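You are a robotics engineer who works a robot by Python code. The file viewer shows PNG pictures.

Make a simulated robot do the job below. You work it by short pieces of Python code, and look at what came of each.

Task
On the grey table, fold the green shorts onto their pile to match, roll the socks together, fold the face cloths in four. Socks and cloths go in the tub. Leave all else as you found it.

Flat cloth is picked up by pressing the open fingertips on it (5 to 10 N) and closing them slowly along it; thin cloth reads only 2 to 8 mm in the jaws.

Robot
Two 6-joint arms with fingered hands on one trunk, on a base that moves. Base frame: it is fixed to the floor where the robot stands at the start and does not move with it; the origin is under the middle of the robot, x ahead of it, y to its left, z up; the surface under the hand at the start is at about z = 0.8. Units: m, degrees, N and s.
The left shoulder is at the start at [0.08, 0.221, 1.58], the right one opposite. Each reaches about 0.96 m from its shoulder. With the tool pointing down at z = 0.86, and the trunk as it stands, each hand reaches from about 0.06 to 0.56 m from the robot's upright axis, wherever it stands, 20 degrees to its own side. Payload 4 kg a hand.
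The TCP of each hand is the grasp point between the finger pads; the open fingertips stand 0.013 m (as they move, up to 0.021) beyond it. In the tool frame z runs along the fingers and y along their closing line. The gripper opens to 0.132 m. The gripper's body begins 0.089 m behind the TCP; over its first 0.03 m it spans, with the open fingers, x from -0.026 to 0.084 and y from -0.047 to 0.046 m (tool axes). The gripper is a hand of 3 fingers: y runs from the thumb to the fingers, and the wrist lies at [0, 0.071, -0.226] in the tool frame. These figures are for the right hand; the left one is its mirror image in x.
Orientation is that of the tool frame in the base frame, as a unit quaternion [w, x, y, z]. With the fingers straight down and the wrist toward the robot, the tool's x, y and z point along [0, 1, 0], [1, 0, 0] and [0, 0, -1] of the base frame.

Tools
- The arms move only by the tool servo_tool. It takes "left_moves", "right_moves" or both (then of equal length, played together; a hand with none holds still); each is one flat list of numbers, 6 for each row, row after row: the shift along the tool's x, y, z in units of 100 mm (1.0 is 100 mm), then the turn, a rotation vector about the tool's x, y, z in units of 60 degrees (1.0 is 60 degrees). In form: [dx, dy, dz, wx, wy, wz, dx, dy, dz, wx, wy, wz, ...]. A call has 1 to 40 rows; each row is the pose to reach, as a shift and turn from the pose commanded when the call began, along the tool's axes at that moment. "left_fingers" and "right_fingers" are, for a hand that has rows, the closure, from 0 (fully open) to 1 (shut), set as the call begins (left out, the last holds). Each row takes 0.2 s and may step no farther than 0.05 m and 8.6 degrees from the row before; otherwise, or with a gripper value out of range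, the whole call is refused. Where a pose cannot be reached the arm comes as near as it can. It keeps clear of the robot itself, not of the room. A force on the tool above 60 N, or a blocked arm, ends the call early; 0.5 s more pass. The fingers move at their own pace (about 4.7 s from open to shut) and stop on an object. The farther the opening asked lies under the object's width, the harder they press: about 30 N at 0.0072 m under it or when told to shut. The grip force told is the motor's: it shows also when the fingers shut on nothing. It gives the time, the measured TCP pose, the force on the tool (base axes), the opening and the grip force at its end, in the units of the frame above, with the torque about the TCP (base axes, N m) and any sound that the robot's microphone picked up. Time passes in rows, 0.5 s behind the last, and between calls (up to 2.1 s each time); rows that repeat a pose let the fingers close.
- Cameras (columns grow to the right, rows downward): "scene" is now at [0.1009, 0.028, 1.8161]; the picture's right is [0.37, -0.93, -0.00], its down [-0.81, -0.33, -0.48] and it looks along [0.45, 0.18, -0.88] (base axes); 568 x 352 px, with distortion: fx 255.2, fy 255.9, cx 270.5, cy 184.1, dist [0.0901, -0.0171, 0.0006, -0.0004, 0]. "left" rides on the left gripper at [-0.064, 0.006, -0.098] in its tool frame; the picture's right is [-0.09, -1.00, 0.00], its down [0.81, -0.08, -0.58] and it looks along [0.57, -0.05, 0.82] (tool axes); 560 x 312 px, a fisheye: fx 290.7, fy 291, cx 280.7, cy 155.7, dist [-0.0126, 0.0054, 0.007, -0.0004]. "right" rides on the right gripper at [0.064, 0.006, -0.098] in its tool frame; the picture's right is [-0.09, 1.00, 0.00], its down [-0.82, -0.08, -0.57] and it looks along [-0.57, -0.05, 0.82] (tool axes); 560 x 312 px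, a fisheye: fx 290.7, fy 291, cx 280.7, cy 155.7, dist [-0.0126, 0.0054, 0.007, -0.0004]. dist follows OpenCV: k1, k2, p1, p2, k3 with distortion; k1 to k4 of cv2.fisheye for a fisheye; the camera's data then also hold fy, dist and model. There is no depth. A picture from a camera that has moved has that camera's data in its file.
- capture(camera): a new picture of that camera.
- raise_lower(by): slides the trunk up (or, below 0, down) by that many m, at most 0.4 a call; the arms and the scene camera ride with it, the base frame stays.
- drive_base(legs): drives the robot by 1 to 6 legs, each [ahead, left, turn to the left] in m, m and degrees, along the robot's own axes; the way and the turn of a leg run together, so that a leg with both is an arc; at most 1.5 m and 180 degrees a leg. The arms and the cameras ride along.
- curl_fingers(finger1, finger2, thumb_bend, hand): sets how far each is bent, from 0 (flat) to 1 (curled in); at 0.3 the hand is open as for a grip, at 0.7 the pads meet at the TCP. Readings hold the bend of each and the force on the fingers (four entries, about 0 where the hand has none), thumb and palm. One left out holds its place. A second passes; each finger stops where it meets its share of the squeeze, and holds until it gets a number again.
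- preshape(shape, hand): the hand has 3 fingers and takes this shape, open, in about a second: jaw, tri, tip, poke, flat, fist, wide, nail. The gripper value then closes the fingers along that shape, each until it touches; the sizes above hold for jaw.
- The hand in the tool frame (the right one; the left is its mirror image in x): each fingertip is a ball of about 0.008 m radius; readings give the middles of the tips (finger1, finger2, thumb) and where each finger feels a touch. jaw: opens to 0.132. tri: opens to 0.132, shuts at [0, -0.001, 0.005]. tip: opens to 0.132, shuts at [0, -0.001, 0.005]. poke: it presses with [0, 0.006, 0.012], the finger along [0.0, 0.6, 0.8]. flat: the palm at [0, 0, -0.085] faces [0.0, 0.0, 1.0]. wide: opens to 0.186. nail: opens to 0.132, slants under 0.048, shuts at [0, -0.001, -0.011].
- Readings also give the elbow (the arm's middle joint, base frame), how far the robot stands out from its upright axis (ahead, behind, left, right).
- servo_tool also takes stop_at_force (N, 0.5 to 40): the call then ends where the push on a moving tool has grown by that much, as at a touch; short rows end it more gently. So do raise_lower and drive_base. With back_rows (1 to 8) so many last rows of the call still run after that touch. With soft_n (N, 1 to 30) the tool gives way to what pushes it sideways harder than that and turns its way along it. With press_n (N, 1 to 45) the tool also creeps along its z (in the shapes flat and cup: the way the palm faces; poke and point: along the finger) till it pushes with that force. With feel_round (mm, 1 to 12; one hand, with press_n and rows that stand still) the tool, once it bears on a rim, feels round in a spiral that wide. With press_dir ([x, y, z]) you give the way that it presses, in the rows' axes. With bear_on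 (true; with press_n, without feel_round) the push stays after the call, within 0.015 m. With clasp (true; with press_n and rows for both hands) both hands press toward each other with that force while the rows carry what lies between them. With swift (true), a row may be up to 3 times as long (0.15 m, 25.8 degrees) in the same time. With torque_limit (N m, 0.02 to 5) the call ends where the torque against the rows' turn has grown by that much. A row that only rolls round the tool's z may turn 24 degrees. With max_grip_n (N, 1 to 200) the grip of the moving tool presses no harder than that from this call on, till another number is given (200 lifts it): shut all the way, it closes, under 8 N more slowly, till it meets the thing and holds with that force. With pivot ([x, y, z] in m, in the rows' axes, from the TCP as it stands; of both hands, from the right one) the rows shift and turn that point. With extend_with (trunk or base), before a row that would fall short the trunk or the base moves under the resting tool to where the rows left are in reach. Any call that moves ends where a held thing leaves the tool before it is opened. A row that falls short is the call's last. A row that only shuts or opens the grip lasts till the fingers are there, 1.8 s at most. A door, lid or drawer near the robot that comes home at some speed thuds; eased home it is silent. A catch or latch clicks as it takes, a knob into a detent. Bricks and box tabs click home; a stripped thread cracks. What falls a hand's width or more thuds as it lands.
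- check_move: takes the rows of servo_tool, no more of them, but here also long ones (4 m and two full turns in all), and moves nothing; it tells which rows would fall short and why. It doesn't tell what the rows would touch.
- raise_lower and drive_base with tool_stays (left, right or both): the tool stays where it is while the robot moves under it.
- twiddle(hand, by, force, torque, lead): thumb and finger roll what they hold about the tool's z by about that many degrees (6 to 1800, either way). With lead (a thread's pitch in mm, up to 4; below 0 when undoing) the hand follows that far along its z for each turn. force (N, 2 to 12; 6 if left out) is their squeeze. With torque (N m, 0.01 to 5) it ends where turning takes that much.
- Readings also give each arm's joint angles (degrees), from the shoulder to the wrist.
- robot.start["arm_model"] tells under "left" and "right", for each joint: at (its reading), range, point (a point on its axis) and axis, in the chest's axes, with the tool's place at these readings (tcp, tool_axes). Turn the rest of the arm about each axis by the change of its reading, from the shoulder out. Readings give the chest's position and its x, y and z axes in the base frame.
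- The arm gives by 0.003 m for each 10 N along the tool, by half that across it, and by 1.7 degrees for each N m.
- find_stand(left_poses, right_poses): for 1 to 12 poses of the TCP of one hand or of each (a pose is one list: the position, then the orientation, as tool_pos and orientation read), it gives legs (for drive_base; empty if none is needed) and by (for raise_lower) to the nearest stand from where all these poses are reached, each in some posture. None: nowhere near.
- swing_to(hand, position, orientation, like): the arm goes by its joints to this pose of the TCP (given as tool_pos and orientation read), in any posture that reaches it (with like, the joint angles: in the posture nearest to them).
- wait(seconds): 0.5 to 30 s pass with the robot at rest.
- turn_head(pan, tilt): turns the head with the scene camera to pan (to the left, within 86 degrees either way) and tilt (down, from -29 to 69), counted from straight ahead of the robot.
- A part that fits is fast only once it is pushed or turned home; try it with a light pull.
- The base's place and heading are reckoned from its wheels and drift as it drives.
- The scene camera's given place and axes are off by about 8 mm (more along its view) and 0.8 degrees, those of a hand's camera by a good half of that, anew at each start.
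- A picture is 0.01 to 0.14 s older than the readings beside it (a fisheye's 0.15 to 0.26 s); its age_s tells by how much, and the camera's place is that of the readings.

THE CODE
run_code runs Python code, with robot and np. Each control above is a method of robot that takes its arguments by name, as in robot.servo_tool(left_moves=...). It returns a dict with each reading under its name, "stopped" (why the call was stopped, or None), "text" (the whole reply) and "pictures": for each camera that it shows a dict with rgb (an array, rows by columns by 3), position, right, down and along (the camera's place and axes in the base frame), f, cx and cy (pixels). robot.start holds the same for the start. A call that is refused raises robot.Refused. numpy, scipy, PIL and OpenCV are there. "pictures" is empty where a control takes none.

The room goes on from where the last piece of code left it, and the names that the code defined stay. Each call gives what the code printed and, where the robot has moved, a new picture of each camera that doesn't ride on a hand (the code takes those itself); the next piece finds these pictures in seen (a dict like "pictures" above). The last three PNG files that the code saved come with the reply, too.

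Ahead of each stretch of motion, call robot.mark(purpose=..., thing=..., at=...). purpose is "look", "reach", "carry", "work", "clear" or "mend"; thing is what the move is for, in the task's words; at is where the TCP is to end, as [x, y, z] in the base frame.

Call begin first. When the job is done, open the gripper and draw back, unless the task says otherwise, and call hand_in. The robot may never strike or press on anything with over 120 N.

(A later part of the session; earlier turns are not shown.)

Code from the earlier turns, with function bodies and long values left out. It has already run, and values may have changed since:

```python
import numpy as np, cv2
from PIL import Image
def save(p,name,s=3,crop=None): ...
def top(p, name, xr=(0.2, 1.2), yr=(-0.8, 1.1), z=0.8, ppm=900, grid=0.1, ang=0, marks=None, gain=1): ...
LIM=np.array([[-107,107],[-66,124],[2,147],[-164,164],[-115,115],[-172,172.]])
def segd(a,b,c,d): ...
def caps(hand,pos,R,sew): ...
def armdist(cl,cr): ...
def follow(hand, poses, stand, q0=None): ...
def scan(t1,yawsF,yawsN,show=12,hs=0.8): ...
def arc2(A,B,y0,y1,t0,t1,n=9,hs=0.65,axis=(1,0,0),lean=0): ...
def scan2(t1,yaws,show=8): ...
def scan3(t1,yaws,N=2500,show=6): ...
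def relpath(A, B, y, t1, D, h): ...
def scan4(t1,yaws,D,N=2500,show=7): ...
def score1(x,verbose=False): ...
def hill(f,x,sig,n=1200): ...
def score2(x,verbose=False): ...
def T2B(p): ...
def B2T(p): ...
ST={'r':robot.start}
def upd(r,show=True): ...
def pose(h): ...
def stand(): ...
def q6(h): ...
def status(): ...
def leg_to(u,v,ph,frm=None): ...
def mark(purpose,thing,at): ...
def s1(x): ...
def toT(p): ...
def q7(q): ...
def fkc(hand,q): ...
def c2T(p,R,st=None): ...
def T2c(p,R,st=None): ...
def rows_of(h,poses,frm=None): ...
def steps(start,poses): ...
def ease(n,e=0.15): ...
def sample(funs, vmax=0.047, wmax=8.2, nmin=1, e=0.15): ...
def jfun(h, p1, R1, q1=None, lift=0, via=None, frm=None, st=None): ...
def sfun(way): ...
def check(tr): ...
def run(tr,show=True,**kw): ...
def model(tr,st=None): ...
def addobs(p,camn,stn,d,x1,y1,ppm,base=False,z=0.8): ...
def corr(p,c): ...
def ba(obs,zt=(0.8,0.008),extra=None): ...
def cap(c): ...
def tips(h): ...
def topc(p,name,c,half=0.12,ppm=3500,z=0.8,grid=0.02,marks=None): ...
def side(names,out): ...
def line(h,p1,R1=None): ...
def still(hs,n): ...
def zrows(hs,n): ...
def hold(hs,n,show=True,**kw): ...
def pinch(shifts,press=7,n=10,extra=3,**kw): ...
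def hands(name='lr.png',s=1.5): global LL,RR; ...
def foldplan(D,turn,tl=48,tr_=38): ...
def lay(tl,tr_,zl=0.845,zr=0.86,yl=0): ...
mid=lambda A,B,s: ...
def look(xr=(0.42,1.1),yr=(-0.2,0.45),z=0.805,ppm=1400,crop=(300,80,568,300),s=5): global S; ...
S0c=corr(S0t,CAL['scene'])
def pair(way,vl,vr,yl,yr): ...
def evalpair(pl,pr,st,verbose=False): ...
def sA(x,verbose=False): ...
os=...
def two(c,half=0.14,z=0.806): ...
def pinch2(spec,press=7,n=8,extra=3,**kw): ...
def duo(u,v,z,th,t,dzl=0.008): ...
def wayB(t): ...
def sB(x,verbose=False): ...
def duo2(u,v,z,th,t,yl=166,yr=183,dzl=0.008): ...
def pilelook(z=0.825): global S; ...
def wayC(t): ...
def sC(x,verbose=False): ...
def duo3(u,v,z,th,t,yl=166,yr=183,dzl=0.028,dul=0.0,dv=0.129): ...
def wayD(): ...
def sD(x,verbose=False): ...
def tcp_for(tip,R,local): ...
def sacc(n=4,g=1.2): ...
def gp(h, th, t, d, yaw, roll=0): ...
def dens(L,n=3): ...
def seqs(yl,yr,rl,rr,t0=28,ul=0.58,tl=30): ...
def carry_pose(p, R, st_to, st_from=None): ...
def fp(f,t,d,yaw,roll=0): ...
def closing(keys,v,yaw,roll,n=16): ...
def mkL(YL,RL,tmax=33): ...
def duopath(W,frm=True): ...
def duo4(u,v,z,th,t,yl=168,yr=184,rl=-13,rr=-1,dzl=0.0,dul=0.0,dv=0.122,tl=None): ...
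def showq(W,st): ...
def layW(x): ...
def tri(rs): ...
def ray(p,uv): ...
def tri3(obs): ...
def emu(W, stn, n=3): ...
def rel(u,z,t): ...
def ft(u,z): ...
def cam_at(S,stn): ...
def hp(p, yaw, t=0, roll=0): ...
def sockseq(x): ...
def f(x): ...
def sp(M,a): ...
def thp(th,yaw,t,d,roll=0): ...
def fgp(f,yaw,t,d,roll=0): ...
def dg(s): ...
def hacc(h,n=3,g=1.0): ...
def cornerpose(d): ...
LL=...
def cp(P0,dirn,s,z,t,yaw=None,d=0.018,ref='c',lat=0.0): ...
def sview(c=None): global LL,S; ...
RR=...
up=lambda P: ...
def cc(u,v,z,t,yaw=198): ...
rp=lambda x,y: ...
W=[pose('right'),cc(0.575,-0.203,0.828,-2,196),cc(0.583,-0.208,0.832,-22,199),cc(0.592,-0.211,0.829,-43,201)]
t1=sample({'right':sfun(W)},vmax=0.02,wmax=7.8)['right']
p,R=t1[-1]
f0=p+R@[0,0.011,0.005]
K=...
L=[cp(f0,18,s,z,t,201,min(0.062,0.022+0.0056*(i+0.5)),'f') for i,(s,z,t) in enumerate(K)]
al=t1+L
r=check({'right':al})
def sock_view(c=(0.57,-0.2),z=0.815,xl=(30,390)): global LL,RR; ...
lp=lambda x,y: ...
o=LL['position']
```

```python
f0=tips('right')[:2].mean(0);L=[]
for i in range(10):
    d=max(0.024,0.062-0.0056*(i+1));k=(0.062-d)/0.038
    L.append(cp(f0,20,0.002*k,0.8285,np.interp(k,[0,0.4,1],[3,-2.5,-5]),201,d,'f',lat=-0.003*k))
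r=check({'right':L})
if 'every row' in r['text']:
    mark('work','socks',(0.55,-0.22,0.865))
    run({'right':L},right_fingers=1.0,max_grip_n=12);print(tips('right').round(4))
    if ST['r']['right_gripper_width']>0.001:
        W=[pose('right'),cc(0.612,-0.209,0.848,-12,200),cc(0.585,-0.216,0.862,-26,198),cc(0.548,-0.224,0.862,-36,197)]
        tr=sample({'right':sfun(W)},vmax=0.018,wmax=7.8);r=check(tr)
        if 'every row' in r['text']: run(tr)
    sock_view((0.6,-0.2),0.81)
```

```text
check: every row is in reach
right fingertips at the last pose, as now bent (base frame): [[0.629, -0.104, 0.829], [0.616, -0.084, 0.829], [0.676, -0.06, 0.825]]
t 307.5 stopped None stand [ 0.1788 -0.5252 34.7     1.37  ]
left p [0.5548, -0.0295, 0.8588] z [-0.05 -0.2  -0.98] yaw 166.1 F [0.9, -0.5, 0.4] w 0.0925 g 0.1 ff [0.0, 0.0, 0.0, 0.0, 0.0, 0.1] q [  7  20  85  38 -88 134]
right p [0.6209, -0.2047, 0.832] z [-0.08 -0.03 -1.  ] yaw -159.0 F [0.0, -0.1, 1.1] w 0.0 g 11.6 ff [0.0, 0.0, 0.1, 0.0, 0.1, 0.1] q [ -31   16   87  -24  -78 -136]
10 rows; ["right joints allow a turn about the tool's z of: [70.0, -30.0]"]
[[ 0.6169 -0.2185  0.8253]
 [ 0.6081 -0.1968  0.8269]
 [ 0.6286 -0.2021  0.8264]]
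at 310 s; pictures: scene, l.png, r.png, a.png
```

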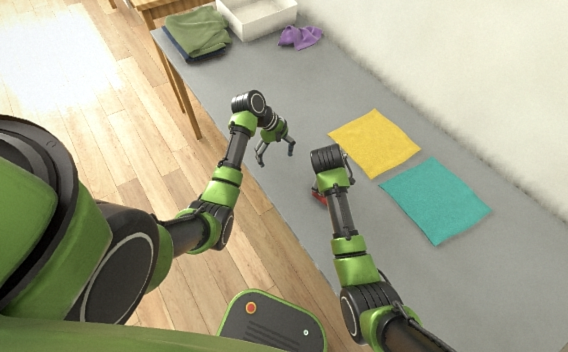

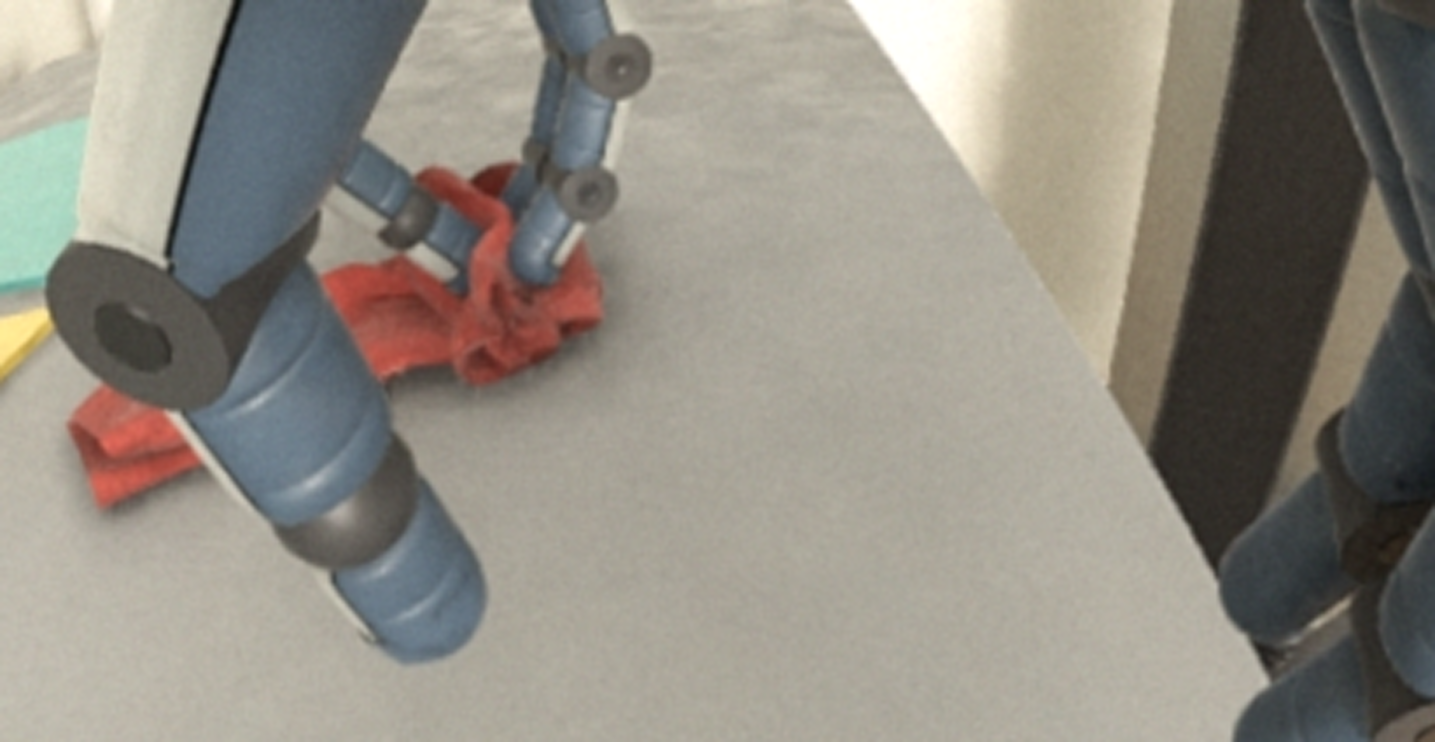

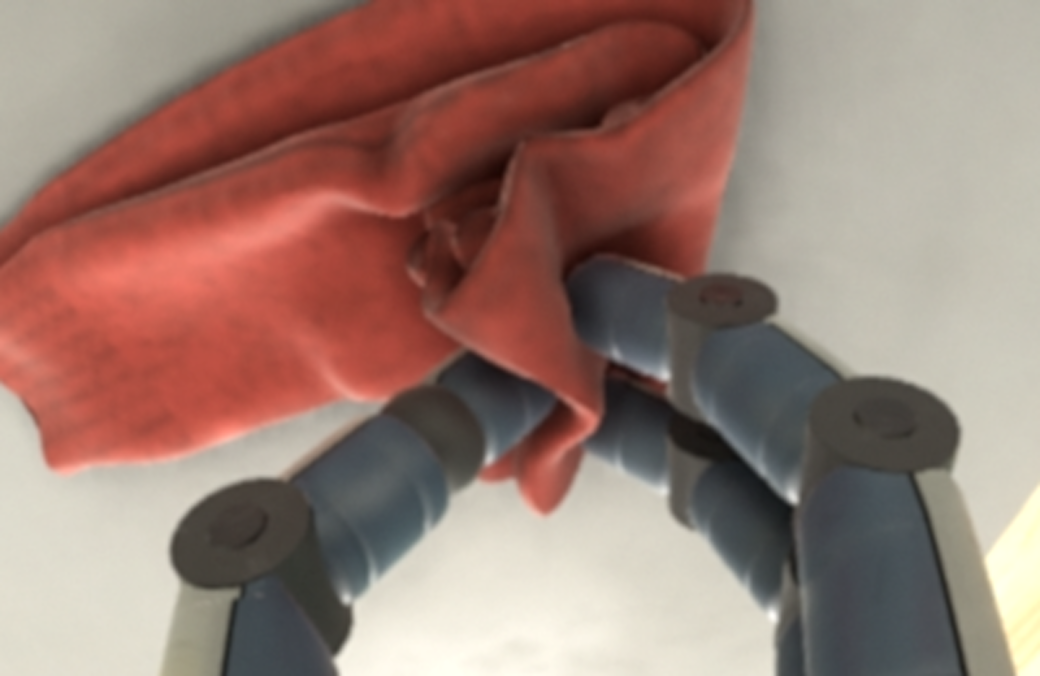

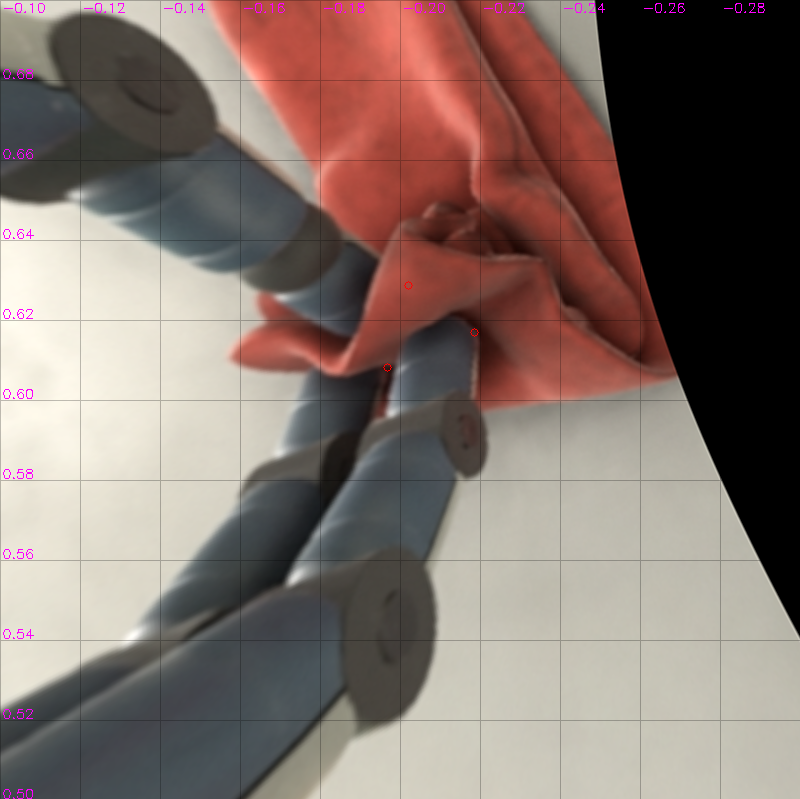

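```python
W=[pose('right'),cc(0.617,-0.209,0.842,-16,201),cc(0.626,-0.208,0.846,-28,202),cc(0.640,-0.203,0.839,-37,203),cc(0.647,-0.201,0.833,-39,203)]
tr=sample({'right':sfun(W)},vmax=0.012,wmax=7);model(tr);r=check(tr)
if 'every row' in r['text']:
    mark('work','socks',W[-1][0])
    run(tr);sock_view((0.66,-0.2),0.815)
```

```text
right 7 margin 22.9 (array([ -29.,   19.,   45.,  -21.,  -90., -149.]), array([ -19.,   42.,   85.,   -1.,  -81., -138.])) zmin 0.836
check: every row is in reach
right fingertips at the last pose, as now bent (base frame): [[0.674, -0.083, 0.836], [0.661, -0.062, 0.836], [0.68, -0.064, 0.827]]
t 311.9 stopped None stand [ 0.1788 -0.5252 34.7     1.3701]
left p [0.5545, -0.0296, 0.8589] z [-0.05 -0.2  -0.98] yaw 166.1 F [0.9, -0.3, 0.5] w 0.0925 g 0.0 ff [0.0, 0.0, 0.1, 0.0, 0.0, 0.0] q [  7  20  86  38 -88 134]
right p [0.65, -0.1998, 0.8365] z [-0.58 -0.25 -0.78] yaw -157.4 F [-2.1, -0.5, 1.8] w 0.0 g 12.8 ff [0.0, 0.0, 0.2, 0.1, 0.0, 0.1] q [ -20   41   47   -1  -87 -149]
7 rows; ["right joints allow a turn about the tool's z of: [30.0, -20.0]"]
at 312 s; pictures: scene, l.png, r.png, a.png
```

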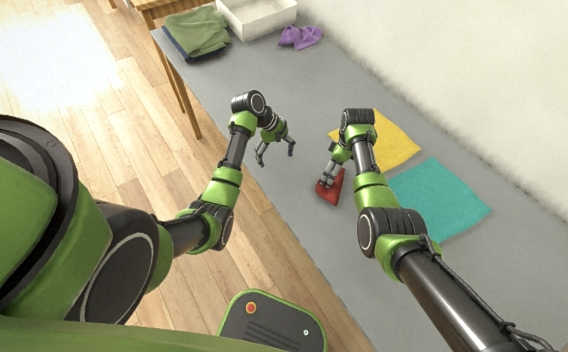

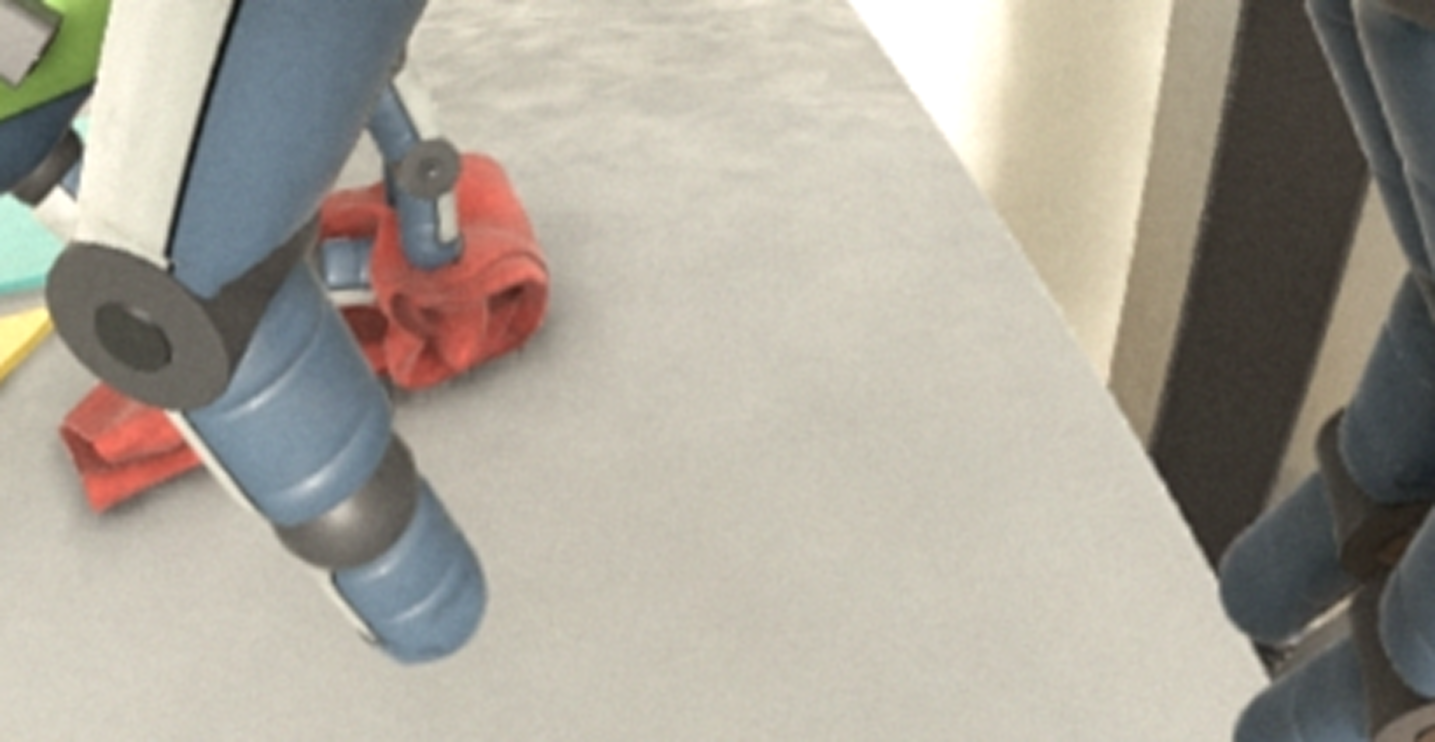

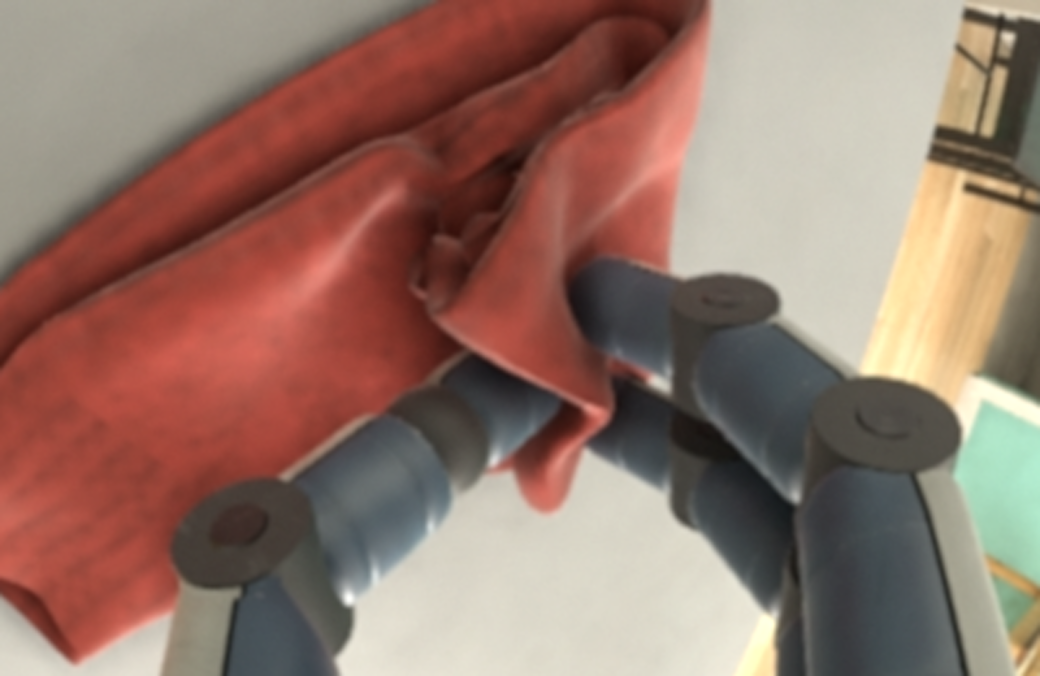

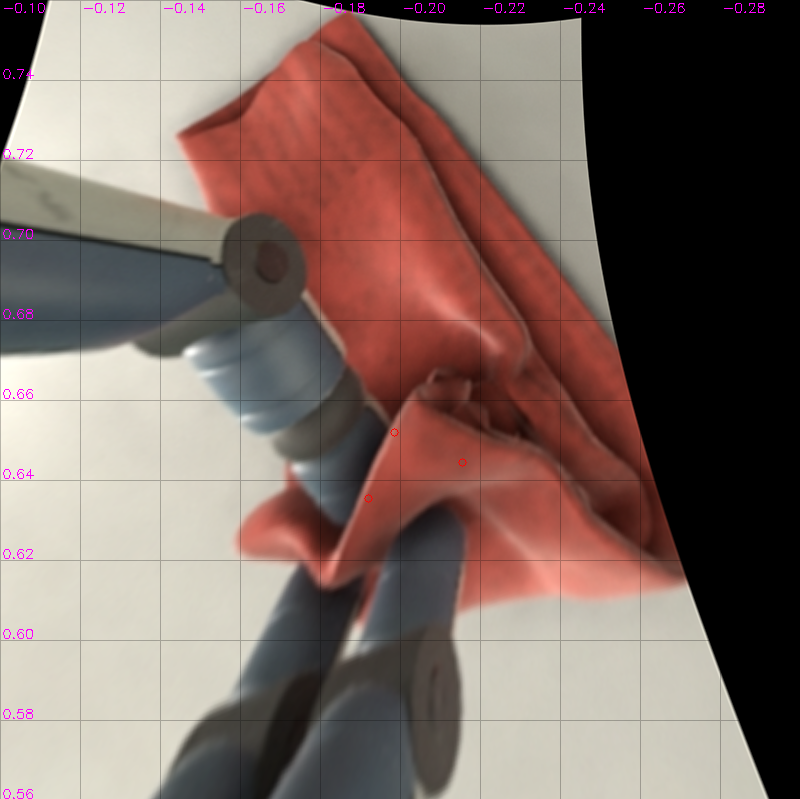

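```python
f0=tips('right')[:2].mean(0);print(f0)
K=[(0.004,0.8365,-35),(0.009,0.836,-29),(0.013,0.835,-23),(0.017,0.834,-18),(0.020,0.8325,-13),(0.023,0.831,-8),(0.025,0.829,-2),(0.025,0.828,4),(0.024,0.836,6),(0.018,0.85,6),(0.004,0.86,5),(-0.016,0.864,5),(-0.03,0.864,5)]
L=[cp(f0,22,s,z,t,203,min(0.08,0.018+0.0056*(i+0.5)),'f',lat=-0.004*min(1,i/6)) for i,(s,z,t) in enumerate(K)]
model({'right':L});r=check({'right':L})
if 'every row' in r['text']:
    mark('work','socks',L[7][0])
    run({'right':L},right_fingers=0.515);print(tips('right').round(4));sock_view((0.66,-0.2),0.82)
```

```text
[ 0.6399 -0.2039  0.8365]
right 13 margin 23.7 (array([ -30.,   15.,   50.,  -29.,  -85., -148.]), array([ -20.,   39.,   93.,   -3.,  -66., -138.])) zmin 0.833
check: every row is in reach
right fingertips at the last pose, as now bent (base frame): [[0.677, -0.085, 0.864], [0.664, -0.065, 0.864], [0.684, -0.066, 0.868]]
t 315.0 stopped None stand [ 0.1788 -0.5252 34.7     1.3701]
left p [0.5546, -0.0296, 0.8588] z [-0.05 -0.2  -0.98] yaw 166.1 F [1.4, -0.3, 0.4] w 0.0925 g 0.1 ff [0.0, 0.0, 0.0, 0.0, 0.1, 0.0] q [  7  20  85  38 -88 134]
right p [0.6497, -0.2035, 0.8729] z [ 0.08  0.04 -1.  ] yaw -156.8 F [0.7, 0.3, 0.1] w 0.0643 g 0.1 ff [0.0, 0.1, 0.0, 0.0, 0.1, 0.0] q [ -30   14   95  -29  -74 -139]
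13 rows; ["right joints allow a turn about the tool's z of: [70.0, -30.0]"]
[[ 0.6187 -0.2293  0.8644]
 [ 0.6085 -0.2089  0.8647]
 [ 0.6887 -0.1871  0.8729]]
at 315 s; pictures: scene, l.png, r.png, a.png
```

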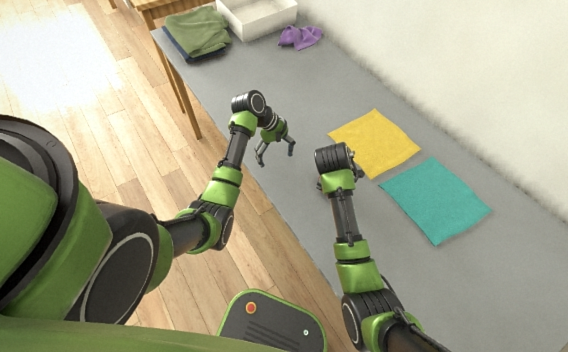

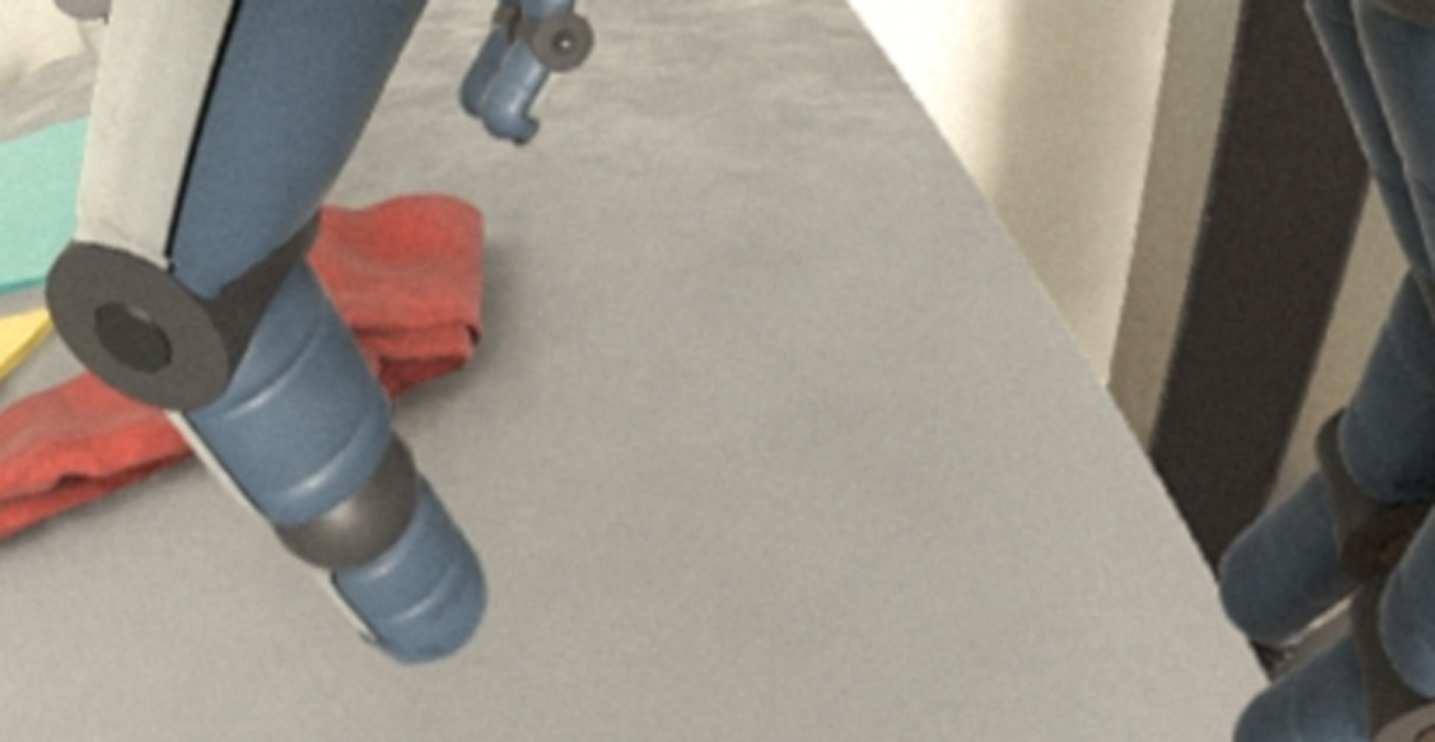

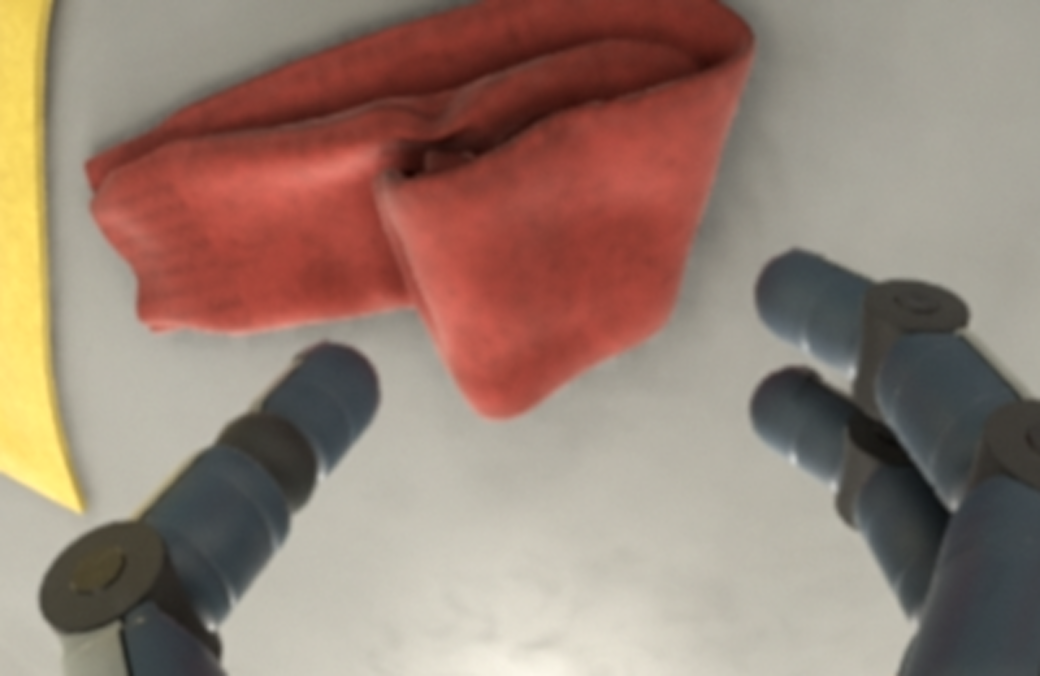

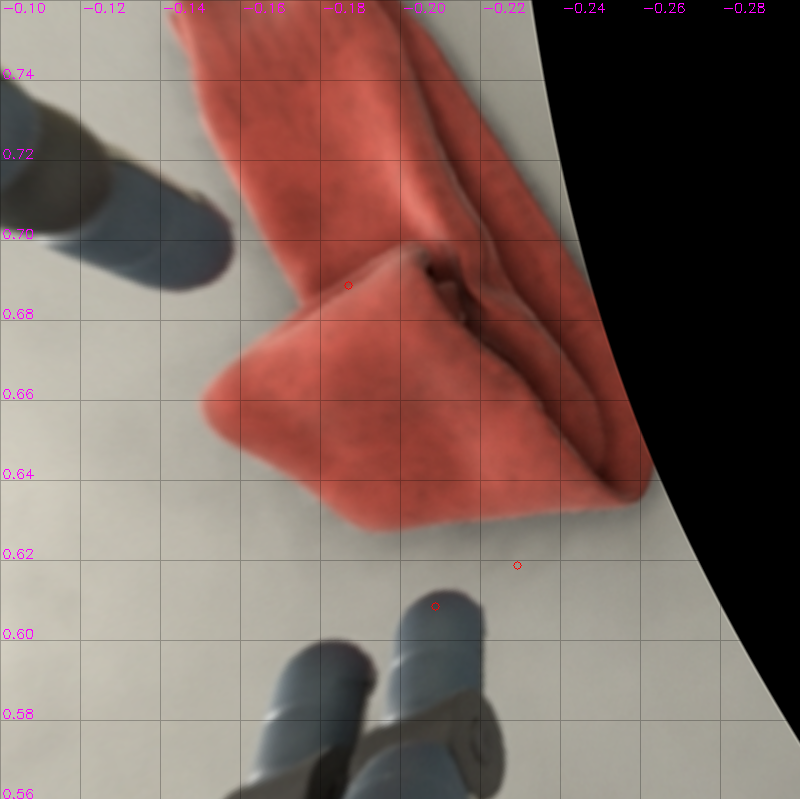

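```python
prs=[cc(0.545,-0.235,0.84,0,200),cc(0.575,-0.225,0.843,-18,200),cc(0.60,-0.215,0.834,-32,200)]
F=follow('right',prs,stand(),q6('right'));print(F[0])
res=[]
for yaw in(60,80,100,120,140,160):
    for t in(-25,-10,10,25):
        for rl in(-30,-15,0,15):
            ref='t' if t<0 else 'f'
            R=hp((0,0,0),yaw,t,rl)[1];p=tcp_for((0.705,-0.16,0.813),R,[0,-0.012 if t<0 else 0.012,0.0045])
            N=follow('left',[(p,R)],stand(),q6('left'))
            if N[1] is None or N[1][0,5]<0: continue
            res.append((round(min(armdist(caps('right',*c),caps('left',*N[2][0])) for c in F[2]),3),round(N[0]),yaw,t,rl))
print(sorted([r for r in res if r[1]>6],reverse=True)[:14])
```

```text
23.32208878464492
[(np.float64(0.01), 13, 160, 25, -30), (np.float64(-0.01), 18, 140, 25, -15), (np.float64(-0.015), 18, 140, 10, -15), (np.float64(-0.02), 35, 160, 10, -15), (np.float64(-0.021), 40, 160, 25, -15), (np.float64(-0.021), 25, 160, -10, -15), (np.float64(-0.025), 10, 140, -10, -15), (np.float64(-0.027), 23, 120, 25, 0), (np.float64(-0.033), 23, 100, 25, 15), (np.float64(-0.039), 42, 140, 25, 0), (np.float64(-0.041), 12, 100, 10, 0), (np.float64(-0.044), 30, 120, 10, 0), (np.float64(-0.047), 41, 140, 10, 0), (np.float64(-0.047), 40, 120, 25, 15)]
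at 315 s; pictures: none, as the robot has not moved
```

```python
import inspect
status()
sock_view((0.68,-0.19),0.815)
```

```text
t 315.0 stopped None stand [ 0.1788 -0.5252 34.7     1.3701]
left p [0.5546, -0.0296, 0.8588] z [-0.05 -0.2  -0.98] yaw 166.1 F [1.4, -0.3, 0.4] w 0.0925 g 0.1 ff [0.0, 0.0, 0.0, 0.0, 0.1, 0.0] q [  7  20  85  38 -88 134]
right p [0.6497, -0.2035, 0.8729] z [ 0.08  0.04 -1.  ] yaw -156.8 F [0.7, 0.3, 0.1] w 0.0643 g 0.1 ff [0.0, 0.1, 0.0, 0.0, 0.1, 0.0] q [ -30   14   95  -29  -74 -139]
at 315 s; pictures: l.png, r.png, a.png
```

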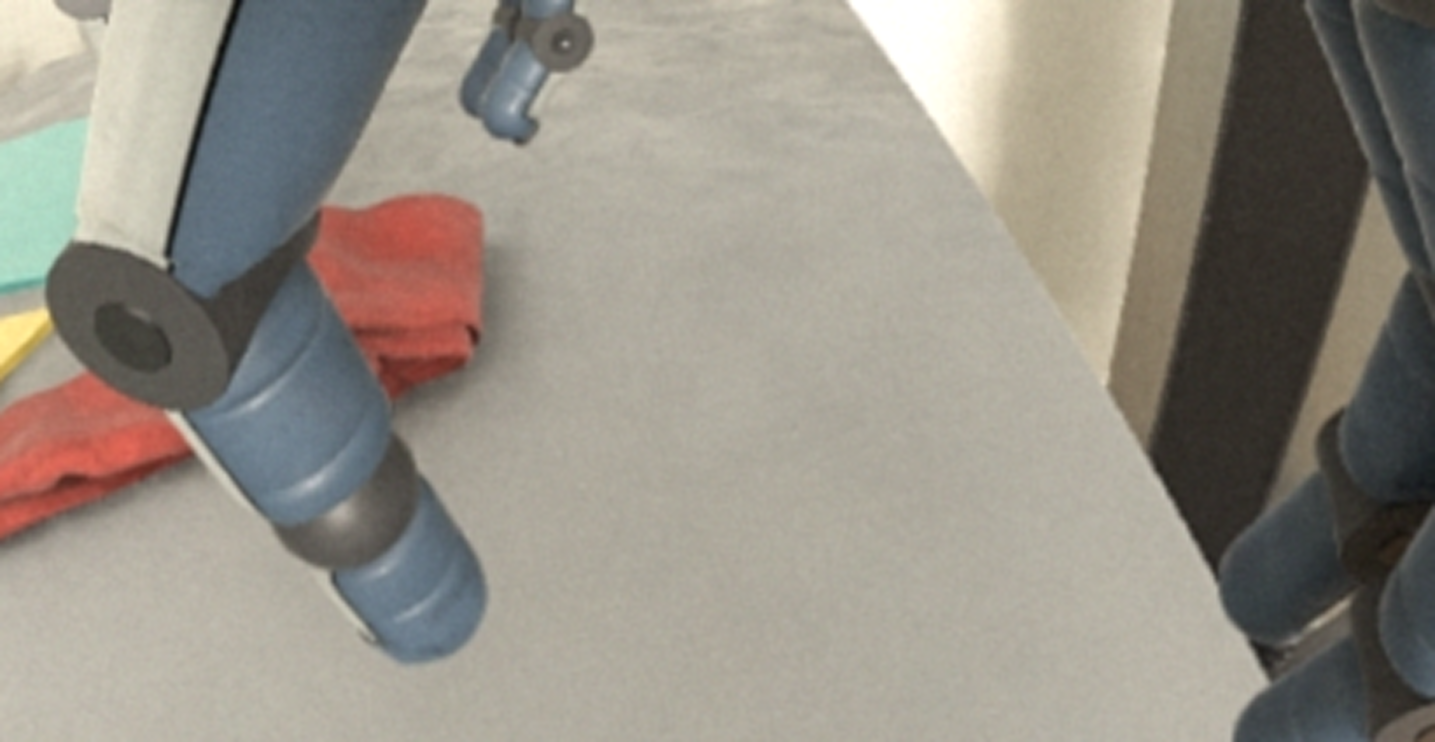

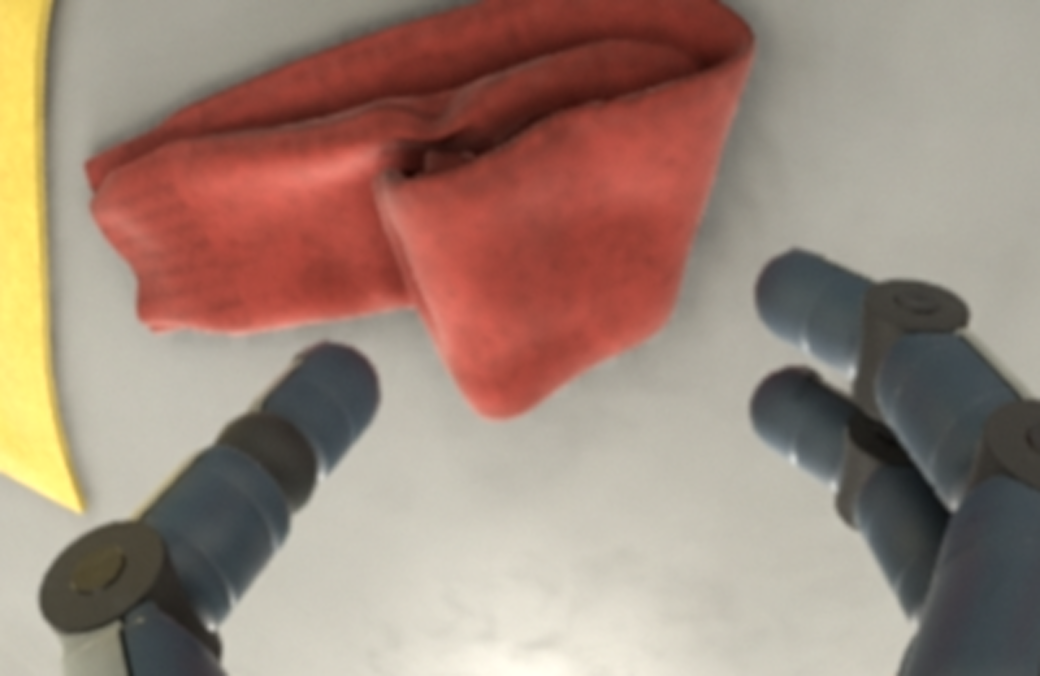

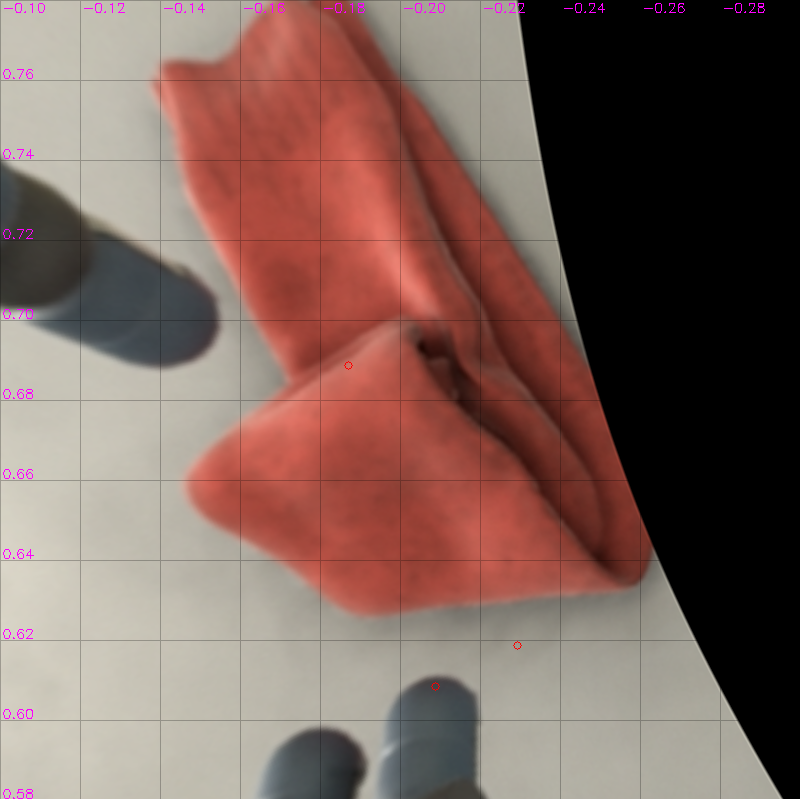

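```python
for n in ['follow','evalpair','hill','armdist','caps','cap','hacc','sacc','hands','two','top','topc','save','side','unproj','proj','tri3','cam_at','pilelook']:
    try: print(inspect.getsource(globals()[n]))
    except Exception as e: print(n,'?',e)
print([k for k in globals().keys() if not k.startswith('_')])
S=sacc();save(S,'s.png',2.5)
```

```text
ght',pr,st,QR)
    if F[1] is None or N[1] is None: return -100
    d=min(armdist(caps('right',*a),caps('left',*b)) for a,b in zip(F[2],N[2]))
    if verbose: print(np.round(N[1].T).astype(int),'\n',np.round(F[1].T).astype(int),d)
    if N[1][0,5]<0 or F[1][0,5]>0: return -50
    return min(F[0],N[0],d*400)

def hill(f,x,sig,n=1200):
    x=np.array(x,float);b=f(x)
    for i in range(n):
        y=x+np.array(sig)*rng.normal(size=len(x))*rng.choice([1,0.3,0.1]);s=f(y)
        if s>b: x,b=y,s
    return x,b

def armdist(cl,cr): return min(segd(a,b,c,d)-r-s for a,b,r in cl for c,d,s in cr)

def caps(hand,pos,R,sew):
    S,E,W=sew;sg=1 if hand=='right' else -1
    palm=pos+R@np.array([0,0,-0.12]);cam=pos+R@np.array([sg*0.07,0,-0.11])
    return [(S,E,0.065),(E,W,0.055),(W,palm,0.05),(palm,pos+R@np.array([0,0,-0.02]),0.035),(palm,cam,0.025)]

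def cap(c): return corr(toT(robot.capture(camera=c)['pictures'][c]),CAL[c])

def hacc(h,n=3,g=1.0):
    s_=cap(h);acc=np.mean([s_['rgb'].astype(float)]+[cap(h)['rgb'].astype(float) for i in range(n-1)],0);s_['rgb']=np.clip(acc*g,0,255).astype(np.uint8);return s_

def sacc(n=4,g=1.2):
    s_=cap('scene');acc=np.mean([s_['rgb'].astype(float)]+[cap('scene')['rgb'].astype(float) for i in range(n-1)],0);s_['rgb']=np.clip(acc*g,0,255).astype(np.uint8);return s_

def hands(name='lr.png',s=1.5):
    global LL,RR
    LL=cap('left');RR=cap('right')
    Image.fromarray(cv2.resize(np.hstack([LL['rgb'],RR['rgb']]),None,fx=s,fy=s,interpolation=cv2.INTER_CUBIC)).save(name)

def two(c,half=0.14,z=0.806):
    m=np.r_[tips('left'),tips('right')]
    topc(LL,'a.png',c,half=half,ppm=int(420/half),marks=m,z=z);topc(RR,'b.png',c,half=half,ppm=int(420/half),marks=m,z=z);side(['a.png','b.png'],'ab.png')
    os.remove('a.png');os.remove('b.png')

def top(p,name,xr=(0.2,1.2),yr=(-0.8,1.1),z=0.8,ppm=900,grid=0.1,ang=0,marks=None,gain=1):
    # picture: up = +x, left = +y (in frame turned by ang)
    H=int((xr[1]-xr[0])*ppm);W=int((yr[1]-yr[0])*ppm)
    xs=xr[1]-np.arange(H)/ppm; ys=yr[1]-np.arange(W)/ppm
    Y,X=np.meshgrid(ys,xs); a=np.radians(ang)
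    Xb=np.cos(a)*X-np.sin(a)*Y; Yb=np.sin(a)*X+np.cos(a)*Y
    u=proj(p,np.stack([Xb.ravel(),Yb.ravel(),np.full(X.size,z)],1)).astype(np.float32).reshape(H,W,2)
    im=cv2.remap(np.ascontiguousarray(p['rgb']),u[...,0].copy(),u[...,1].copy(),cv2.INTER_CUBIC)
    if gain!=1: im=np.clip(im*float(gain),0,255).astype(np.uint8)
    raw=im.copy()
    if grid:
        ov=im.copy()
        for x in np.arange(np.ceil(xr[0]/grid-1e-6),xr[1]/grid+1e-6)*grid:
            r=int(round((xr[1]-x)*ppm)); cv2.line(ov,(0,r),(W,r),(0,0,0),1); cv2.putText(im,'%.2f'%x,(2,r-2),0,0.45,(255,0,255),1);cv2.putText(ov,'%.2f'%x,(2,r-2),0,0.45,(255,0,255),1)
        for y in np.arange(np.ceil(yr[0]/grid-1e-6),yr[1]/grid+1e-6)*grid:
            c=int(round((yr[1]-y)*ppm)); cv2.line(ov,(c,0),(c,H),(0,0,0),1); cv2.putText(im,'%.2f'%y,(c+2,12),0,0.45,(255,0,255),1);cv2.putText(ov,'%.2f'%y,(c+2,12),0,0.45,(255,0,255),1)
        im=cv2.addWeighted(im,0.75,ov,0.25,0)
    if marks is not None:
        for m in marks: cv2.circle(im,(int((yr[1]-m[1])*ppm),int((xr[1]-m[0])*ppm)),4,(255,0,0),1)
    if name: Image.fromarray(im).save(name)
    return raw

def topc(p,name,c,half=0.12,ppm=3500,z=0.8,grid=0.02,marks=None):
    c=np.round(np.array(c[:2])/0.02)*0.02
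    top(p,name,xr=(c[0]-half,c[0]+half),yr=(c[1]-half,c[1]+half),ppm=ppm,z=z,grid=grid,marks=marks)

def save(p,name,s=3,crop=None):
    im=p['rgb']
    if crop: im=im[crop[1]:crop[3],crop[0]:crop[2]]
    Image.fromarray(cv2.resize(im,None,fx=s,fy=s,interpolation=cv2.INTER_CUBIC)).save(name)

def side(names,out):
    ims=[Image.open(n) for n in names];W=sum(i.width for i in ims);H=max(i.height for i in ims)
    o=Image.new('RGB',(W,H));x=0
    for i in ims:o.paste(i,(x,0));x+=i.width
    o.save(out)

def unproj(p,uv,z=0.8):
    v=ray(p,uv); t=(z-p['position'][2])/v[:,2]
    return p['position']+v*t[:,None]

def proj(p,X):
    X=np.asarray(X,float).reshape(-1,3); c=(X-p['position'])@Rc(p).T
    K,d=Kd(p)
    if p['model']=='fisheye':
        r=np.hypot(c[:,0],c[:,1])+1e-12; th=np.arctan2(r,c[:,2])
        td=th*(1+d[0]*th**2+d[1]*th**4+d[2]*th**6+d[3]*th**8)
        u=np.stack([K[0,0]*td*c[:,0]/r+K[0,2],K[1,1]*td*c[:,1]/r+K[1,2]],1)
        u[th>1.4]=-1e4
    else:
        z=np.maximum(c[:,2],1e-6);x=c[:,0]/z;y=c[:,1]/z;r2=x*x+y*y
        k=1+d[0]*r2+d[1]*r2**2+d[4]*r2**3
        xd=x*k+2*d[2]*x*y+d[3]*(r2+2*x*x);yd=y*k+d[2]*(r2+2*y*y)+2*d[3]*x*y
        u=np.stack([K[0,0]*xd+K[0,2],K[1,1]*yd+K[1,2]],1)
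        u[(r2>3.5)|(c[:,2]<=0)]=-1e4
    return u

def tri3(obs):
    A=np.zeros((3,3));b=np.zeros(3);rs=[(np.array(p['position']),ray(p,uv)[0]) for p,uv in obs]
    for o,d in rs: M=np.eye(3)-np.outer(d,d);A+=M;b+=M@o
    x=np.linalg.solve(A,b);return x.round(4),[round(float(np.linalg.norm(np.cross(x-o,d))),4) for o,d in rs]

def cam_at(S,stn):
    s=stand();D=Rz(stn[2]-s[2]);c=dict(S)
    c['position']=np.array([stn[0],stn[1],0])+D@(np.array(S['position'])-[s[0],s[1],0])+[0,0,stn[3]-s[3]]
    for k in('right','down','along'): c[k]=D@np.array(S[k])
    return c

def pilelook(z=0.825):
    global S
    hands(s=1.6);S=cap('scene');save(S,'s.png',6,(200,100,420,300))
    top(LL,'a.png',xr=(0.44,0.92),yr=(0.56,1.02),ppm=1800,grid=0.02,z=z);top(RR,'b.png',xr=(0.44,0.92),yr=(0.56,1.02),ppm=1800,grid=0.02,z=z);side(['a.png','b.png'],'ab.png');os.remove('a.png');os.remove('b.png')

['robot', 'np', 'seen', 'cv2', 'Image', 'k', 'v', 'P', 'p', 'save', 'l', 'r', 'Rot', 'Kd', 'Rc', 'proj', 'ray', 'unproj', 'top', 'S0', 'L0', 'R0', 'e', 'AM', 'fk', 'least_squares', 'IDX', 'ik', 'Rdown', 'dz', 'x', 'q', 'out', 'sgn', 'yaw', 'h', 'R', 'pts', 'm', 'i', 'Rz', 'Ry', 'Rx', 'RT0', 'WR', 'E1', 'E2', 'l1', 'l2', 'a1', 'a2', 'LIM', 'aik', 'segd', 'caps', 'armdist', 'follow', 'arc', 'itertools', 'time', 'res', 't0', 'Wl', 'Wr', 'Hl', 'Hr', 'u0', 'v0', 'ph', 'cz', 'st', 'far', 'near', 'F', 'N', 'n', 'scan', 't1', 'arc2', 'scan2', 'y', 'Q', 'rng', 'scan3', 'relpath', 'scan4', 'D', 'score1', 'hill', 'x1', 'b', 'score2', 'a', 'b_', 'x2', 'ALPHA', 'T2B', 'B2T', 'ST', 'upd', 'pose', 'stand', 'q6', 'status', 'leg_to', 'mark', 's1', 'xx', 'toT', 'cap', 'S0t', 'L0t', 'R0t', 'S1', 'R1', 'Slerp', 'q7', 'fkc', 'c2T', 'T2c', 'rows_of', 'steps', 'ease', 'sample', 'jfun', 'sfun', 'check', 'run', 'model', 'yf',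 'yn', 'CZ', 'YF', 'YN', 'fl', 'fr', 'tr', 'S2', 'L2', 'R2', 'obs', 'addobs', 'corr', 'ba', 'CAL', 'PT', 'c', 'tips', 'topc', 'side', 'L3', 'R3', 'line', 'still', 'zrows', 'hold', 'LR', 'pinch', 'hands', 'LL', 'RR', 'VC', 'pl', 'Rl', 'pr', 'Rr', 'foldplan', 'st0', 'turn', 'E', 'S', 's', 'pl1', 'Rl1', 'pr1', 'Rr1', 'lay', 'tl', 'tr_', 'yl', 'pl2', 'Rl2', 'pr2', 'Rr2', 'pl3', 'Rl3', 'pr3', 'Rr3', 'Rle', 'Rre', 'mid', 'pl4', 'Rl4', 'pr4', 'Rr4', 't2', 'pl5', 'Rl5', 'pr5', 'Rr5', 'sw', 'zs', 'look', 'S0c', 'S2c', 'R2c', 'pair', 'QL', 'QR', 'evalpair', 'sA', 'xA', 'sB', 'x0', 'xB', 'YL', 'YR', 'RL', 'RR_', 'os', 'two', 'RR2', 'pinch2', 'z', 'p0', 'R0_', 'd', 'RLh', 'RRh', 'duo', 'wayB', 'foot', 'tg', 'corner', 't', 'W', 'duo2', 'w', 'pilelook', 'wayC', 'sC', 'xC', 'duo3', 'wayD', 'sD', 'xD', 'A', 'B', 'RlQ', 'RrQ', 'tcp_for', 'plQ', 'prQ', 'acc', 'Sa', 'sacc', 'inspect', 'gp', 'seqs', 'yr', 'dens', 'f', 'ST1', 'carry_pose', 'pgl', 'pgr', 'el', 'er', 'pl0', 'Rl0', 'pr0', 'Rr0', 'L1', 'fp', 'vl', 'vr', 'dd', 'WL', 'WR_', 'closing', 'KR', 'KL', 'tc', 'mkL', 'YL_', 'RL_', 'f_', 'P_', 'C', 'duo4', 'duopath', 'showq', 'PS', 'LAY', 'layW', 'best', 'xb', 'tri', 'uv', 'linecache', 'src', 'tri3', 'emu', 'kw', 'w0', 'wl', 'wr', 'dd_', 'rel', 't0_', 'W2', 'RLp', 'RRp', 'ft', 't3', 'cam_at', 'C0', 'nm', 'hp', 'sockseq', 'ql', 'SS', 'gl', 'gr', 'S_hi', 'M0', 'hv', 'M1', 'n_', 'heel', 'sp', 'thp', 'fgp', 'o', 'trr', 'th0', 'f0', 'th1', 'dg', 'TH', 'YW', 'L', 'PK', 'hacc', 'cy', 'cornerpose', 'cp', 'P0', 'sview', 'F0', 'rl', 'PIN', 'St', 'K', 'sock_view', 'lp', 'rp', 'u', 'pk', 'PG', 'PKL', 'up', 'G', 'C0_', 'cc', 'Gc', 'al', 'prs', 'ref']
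at 315 s; pictures: s.png
```

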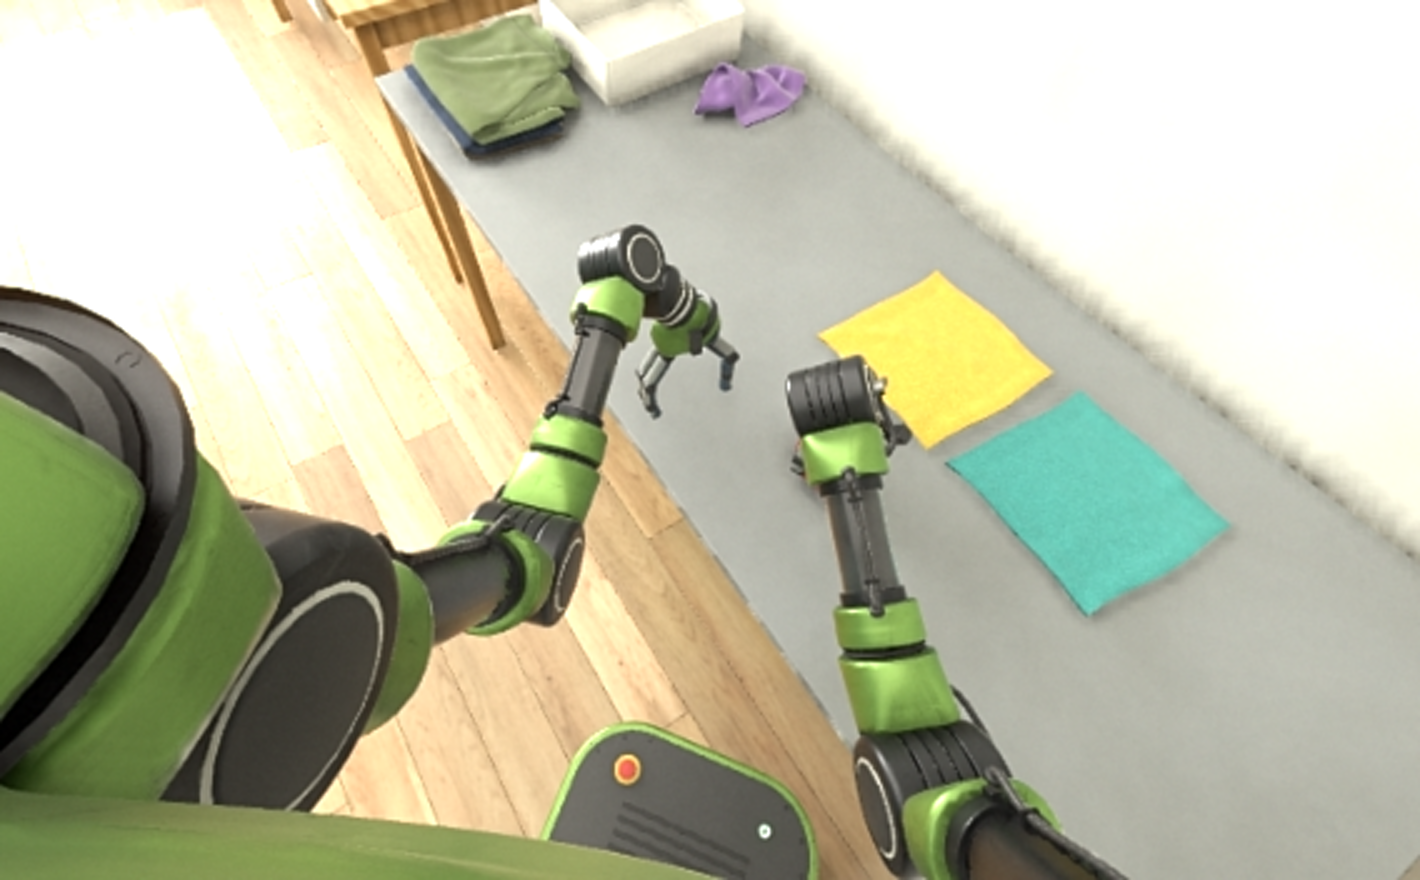

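```python
print(LIM)
for nm in ['S0c','S2c','R2c','S1','R1','S_hi','Sa','SS','St']:
    p=globals().get(nm)
    if isinstance(p,dict) and 'rgb' in p: print(nm,np.round(p['position'],3),p['rgb'].shape)
top(S0c,'a.png',xr=(0.4,1.25),yr=(-0.8,0.7),ppm=900,grid=0.05)
RR=hacc('right',6,1.25);save(RR,'r.png',6,(160,0,370,180))
LL=hacc('left',6,1.2);im=LL['rgb'][150:290,370:560][::-1,::-1];Image.fromarray(cv2.resize(im,None,fx=6,fy=6,interpolation=cv2.INTER_CUBIC)).save('l.png')
```

```text
[[-107.  107.]
 [ -66.  124.]
 [   2.  147.]
 [-164.  164.]
 [-115.  115.]
 [-172.  172.]]
S0c [0.108 0.013 1.812] (352, 568, 3)
S2c [0.299 0.008 1.812] (352, 568, 3)
R2c [0.946 0.381 1.239] (312, 560, 3)
S1 [0.3   0.003 1.816] (352, 568, 3)
S_hi [ 0.244 -0.444  1.802] (352, 568, 3)
Sa [0.206 0.16  1.802] (352, 568, 3)
at 315 s; pictures: a.png, r.png, l.png
```

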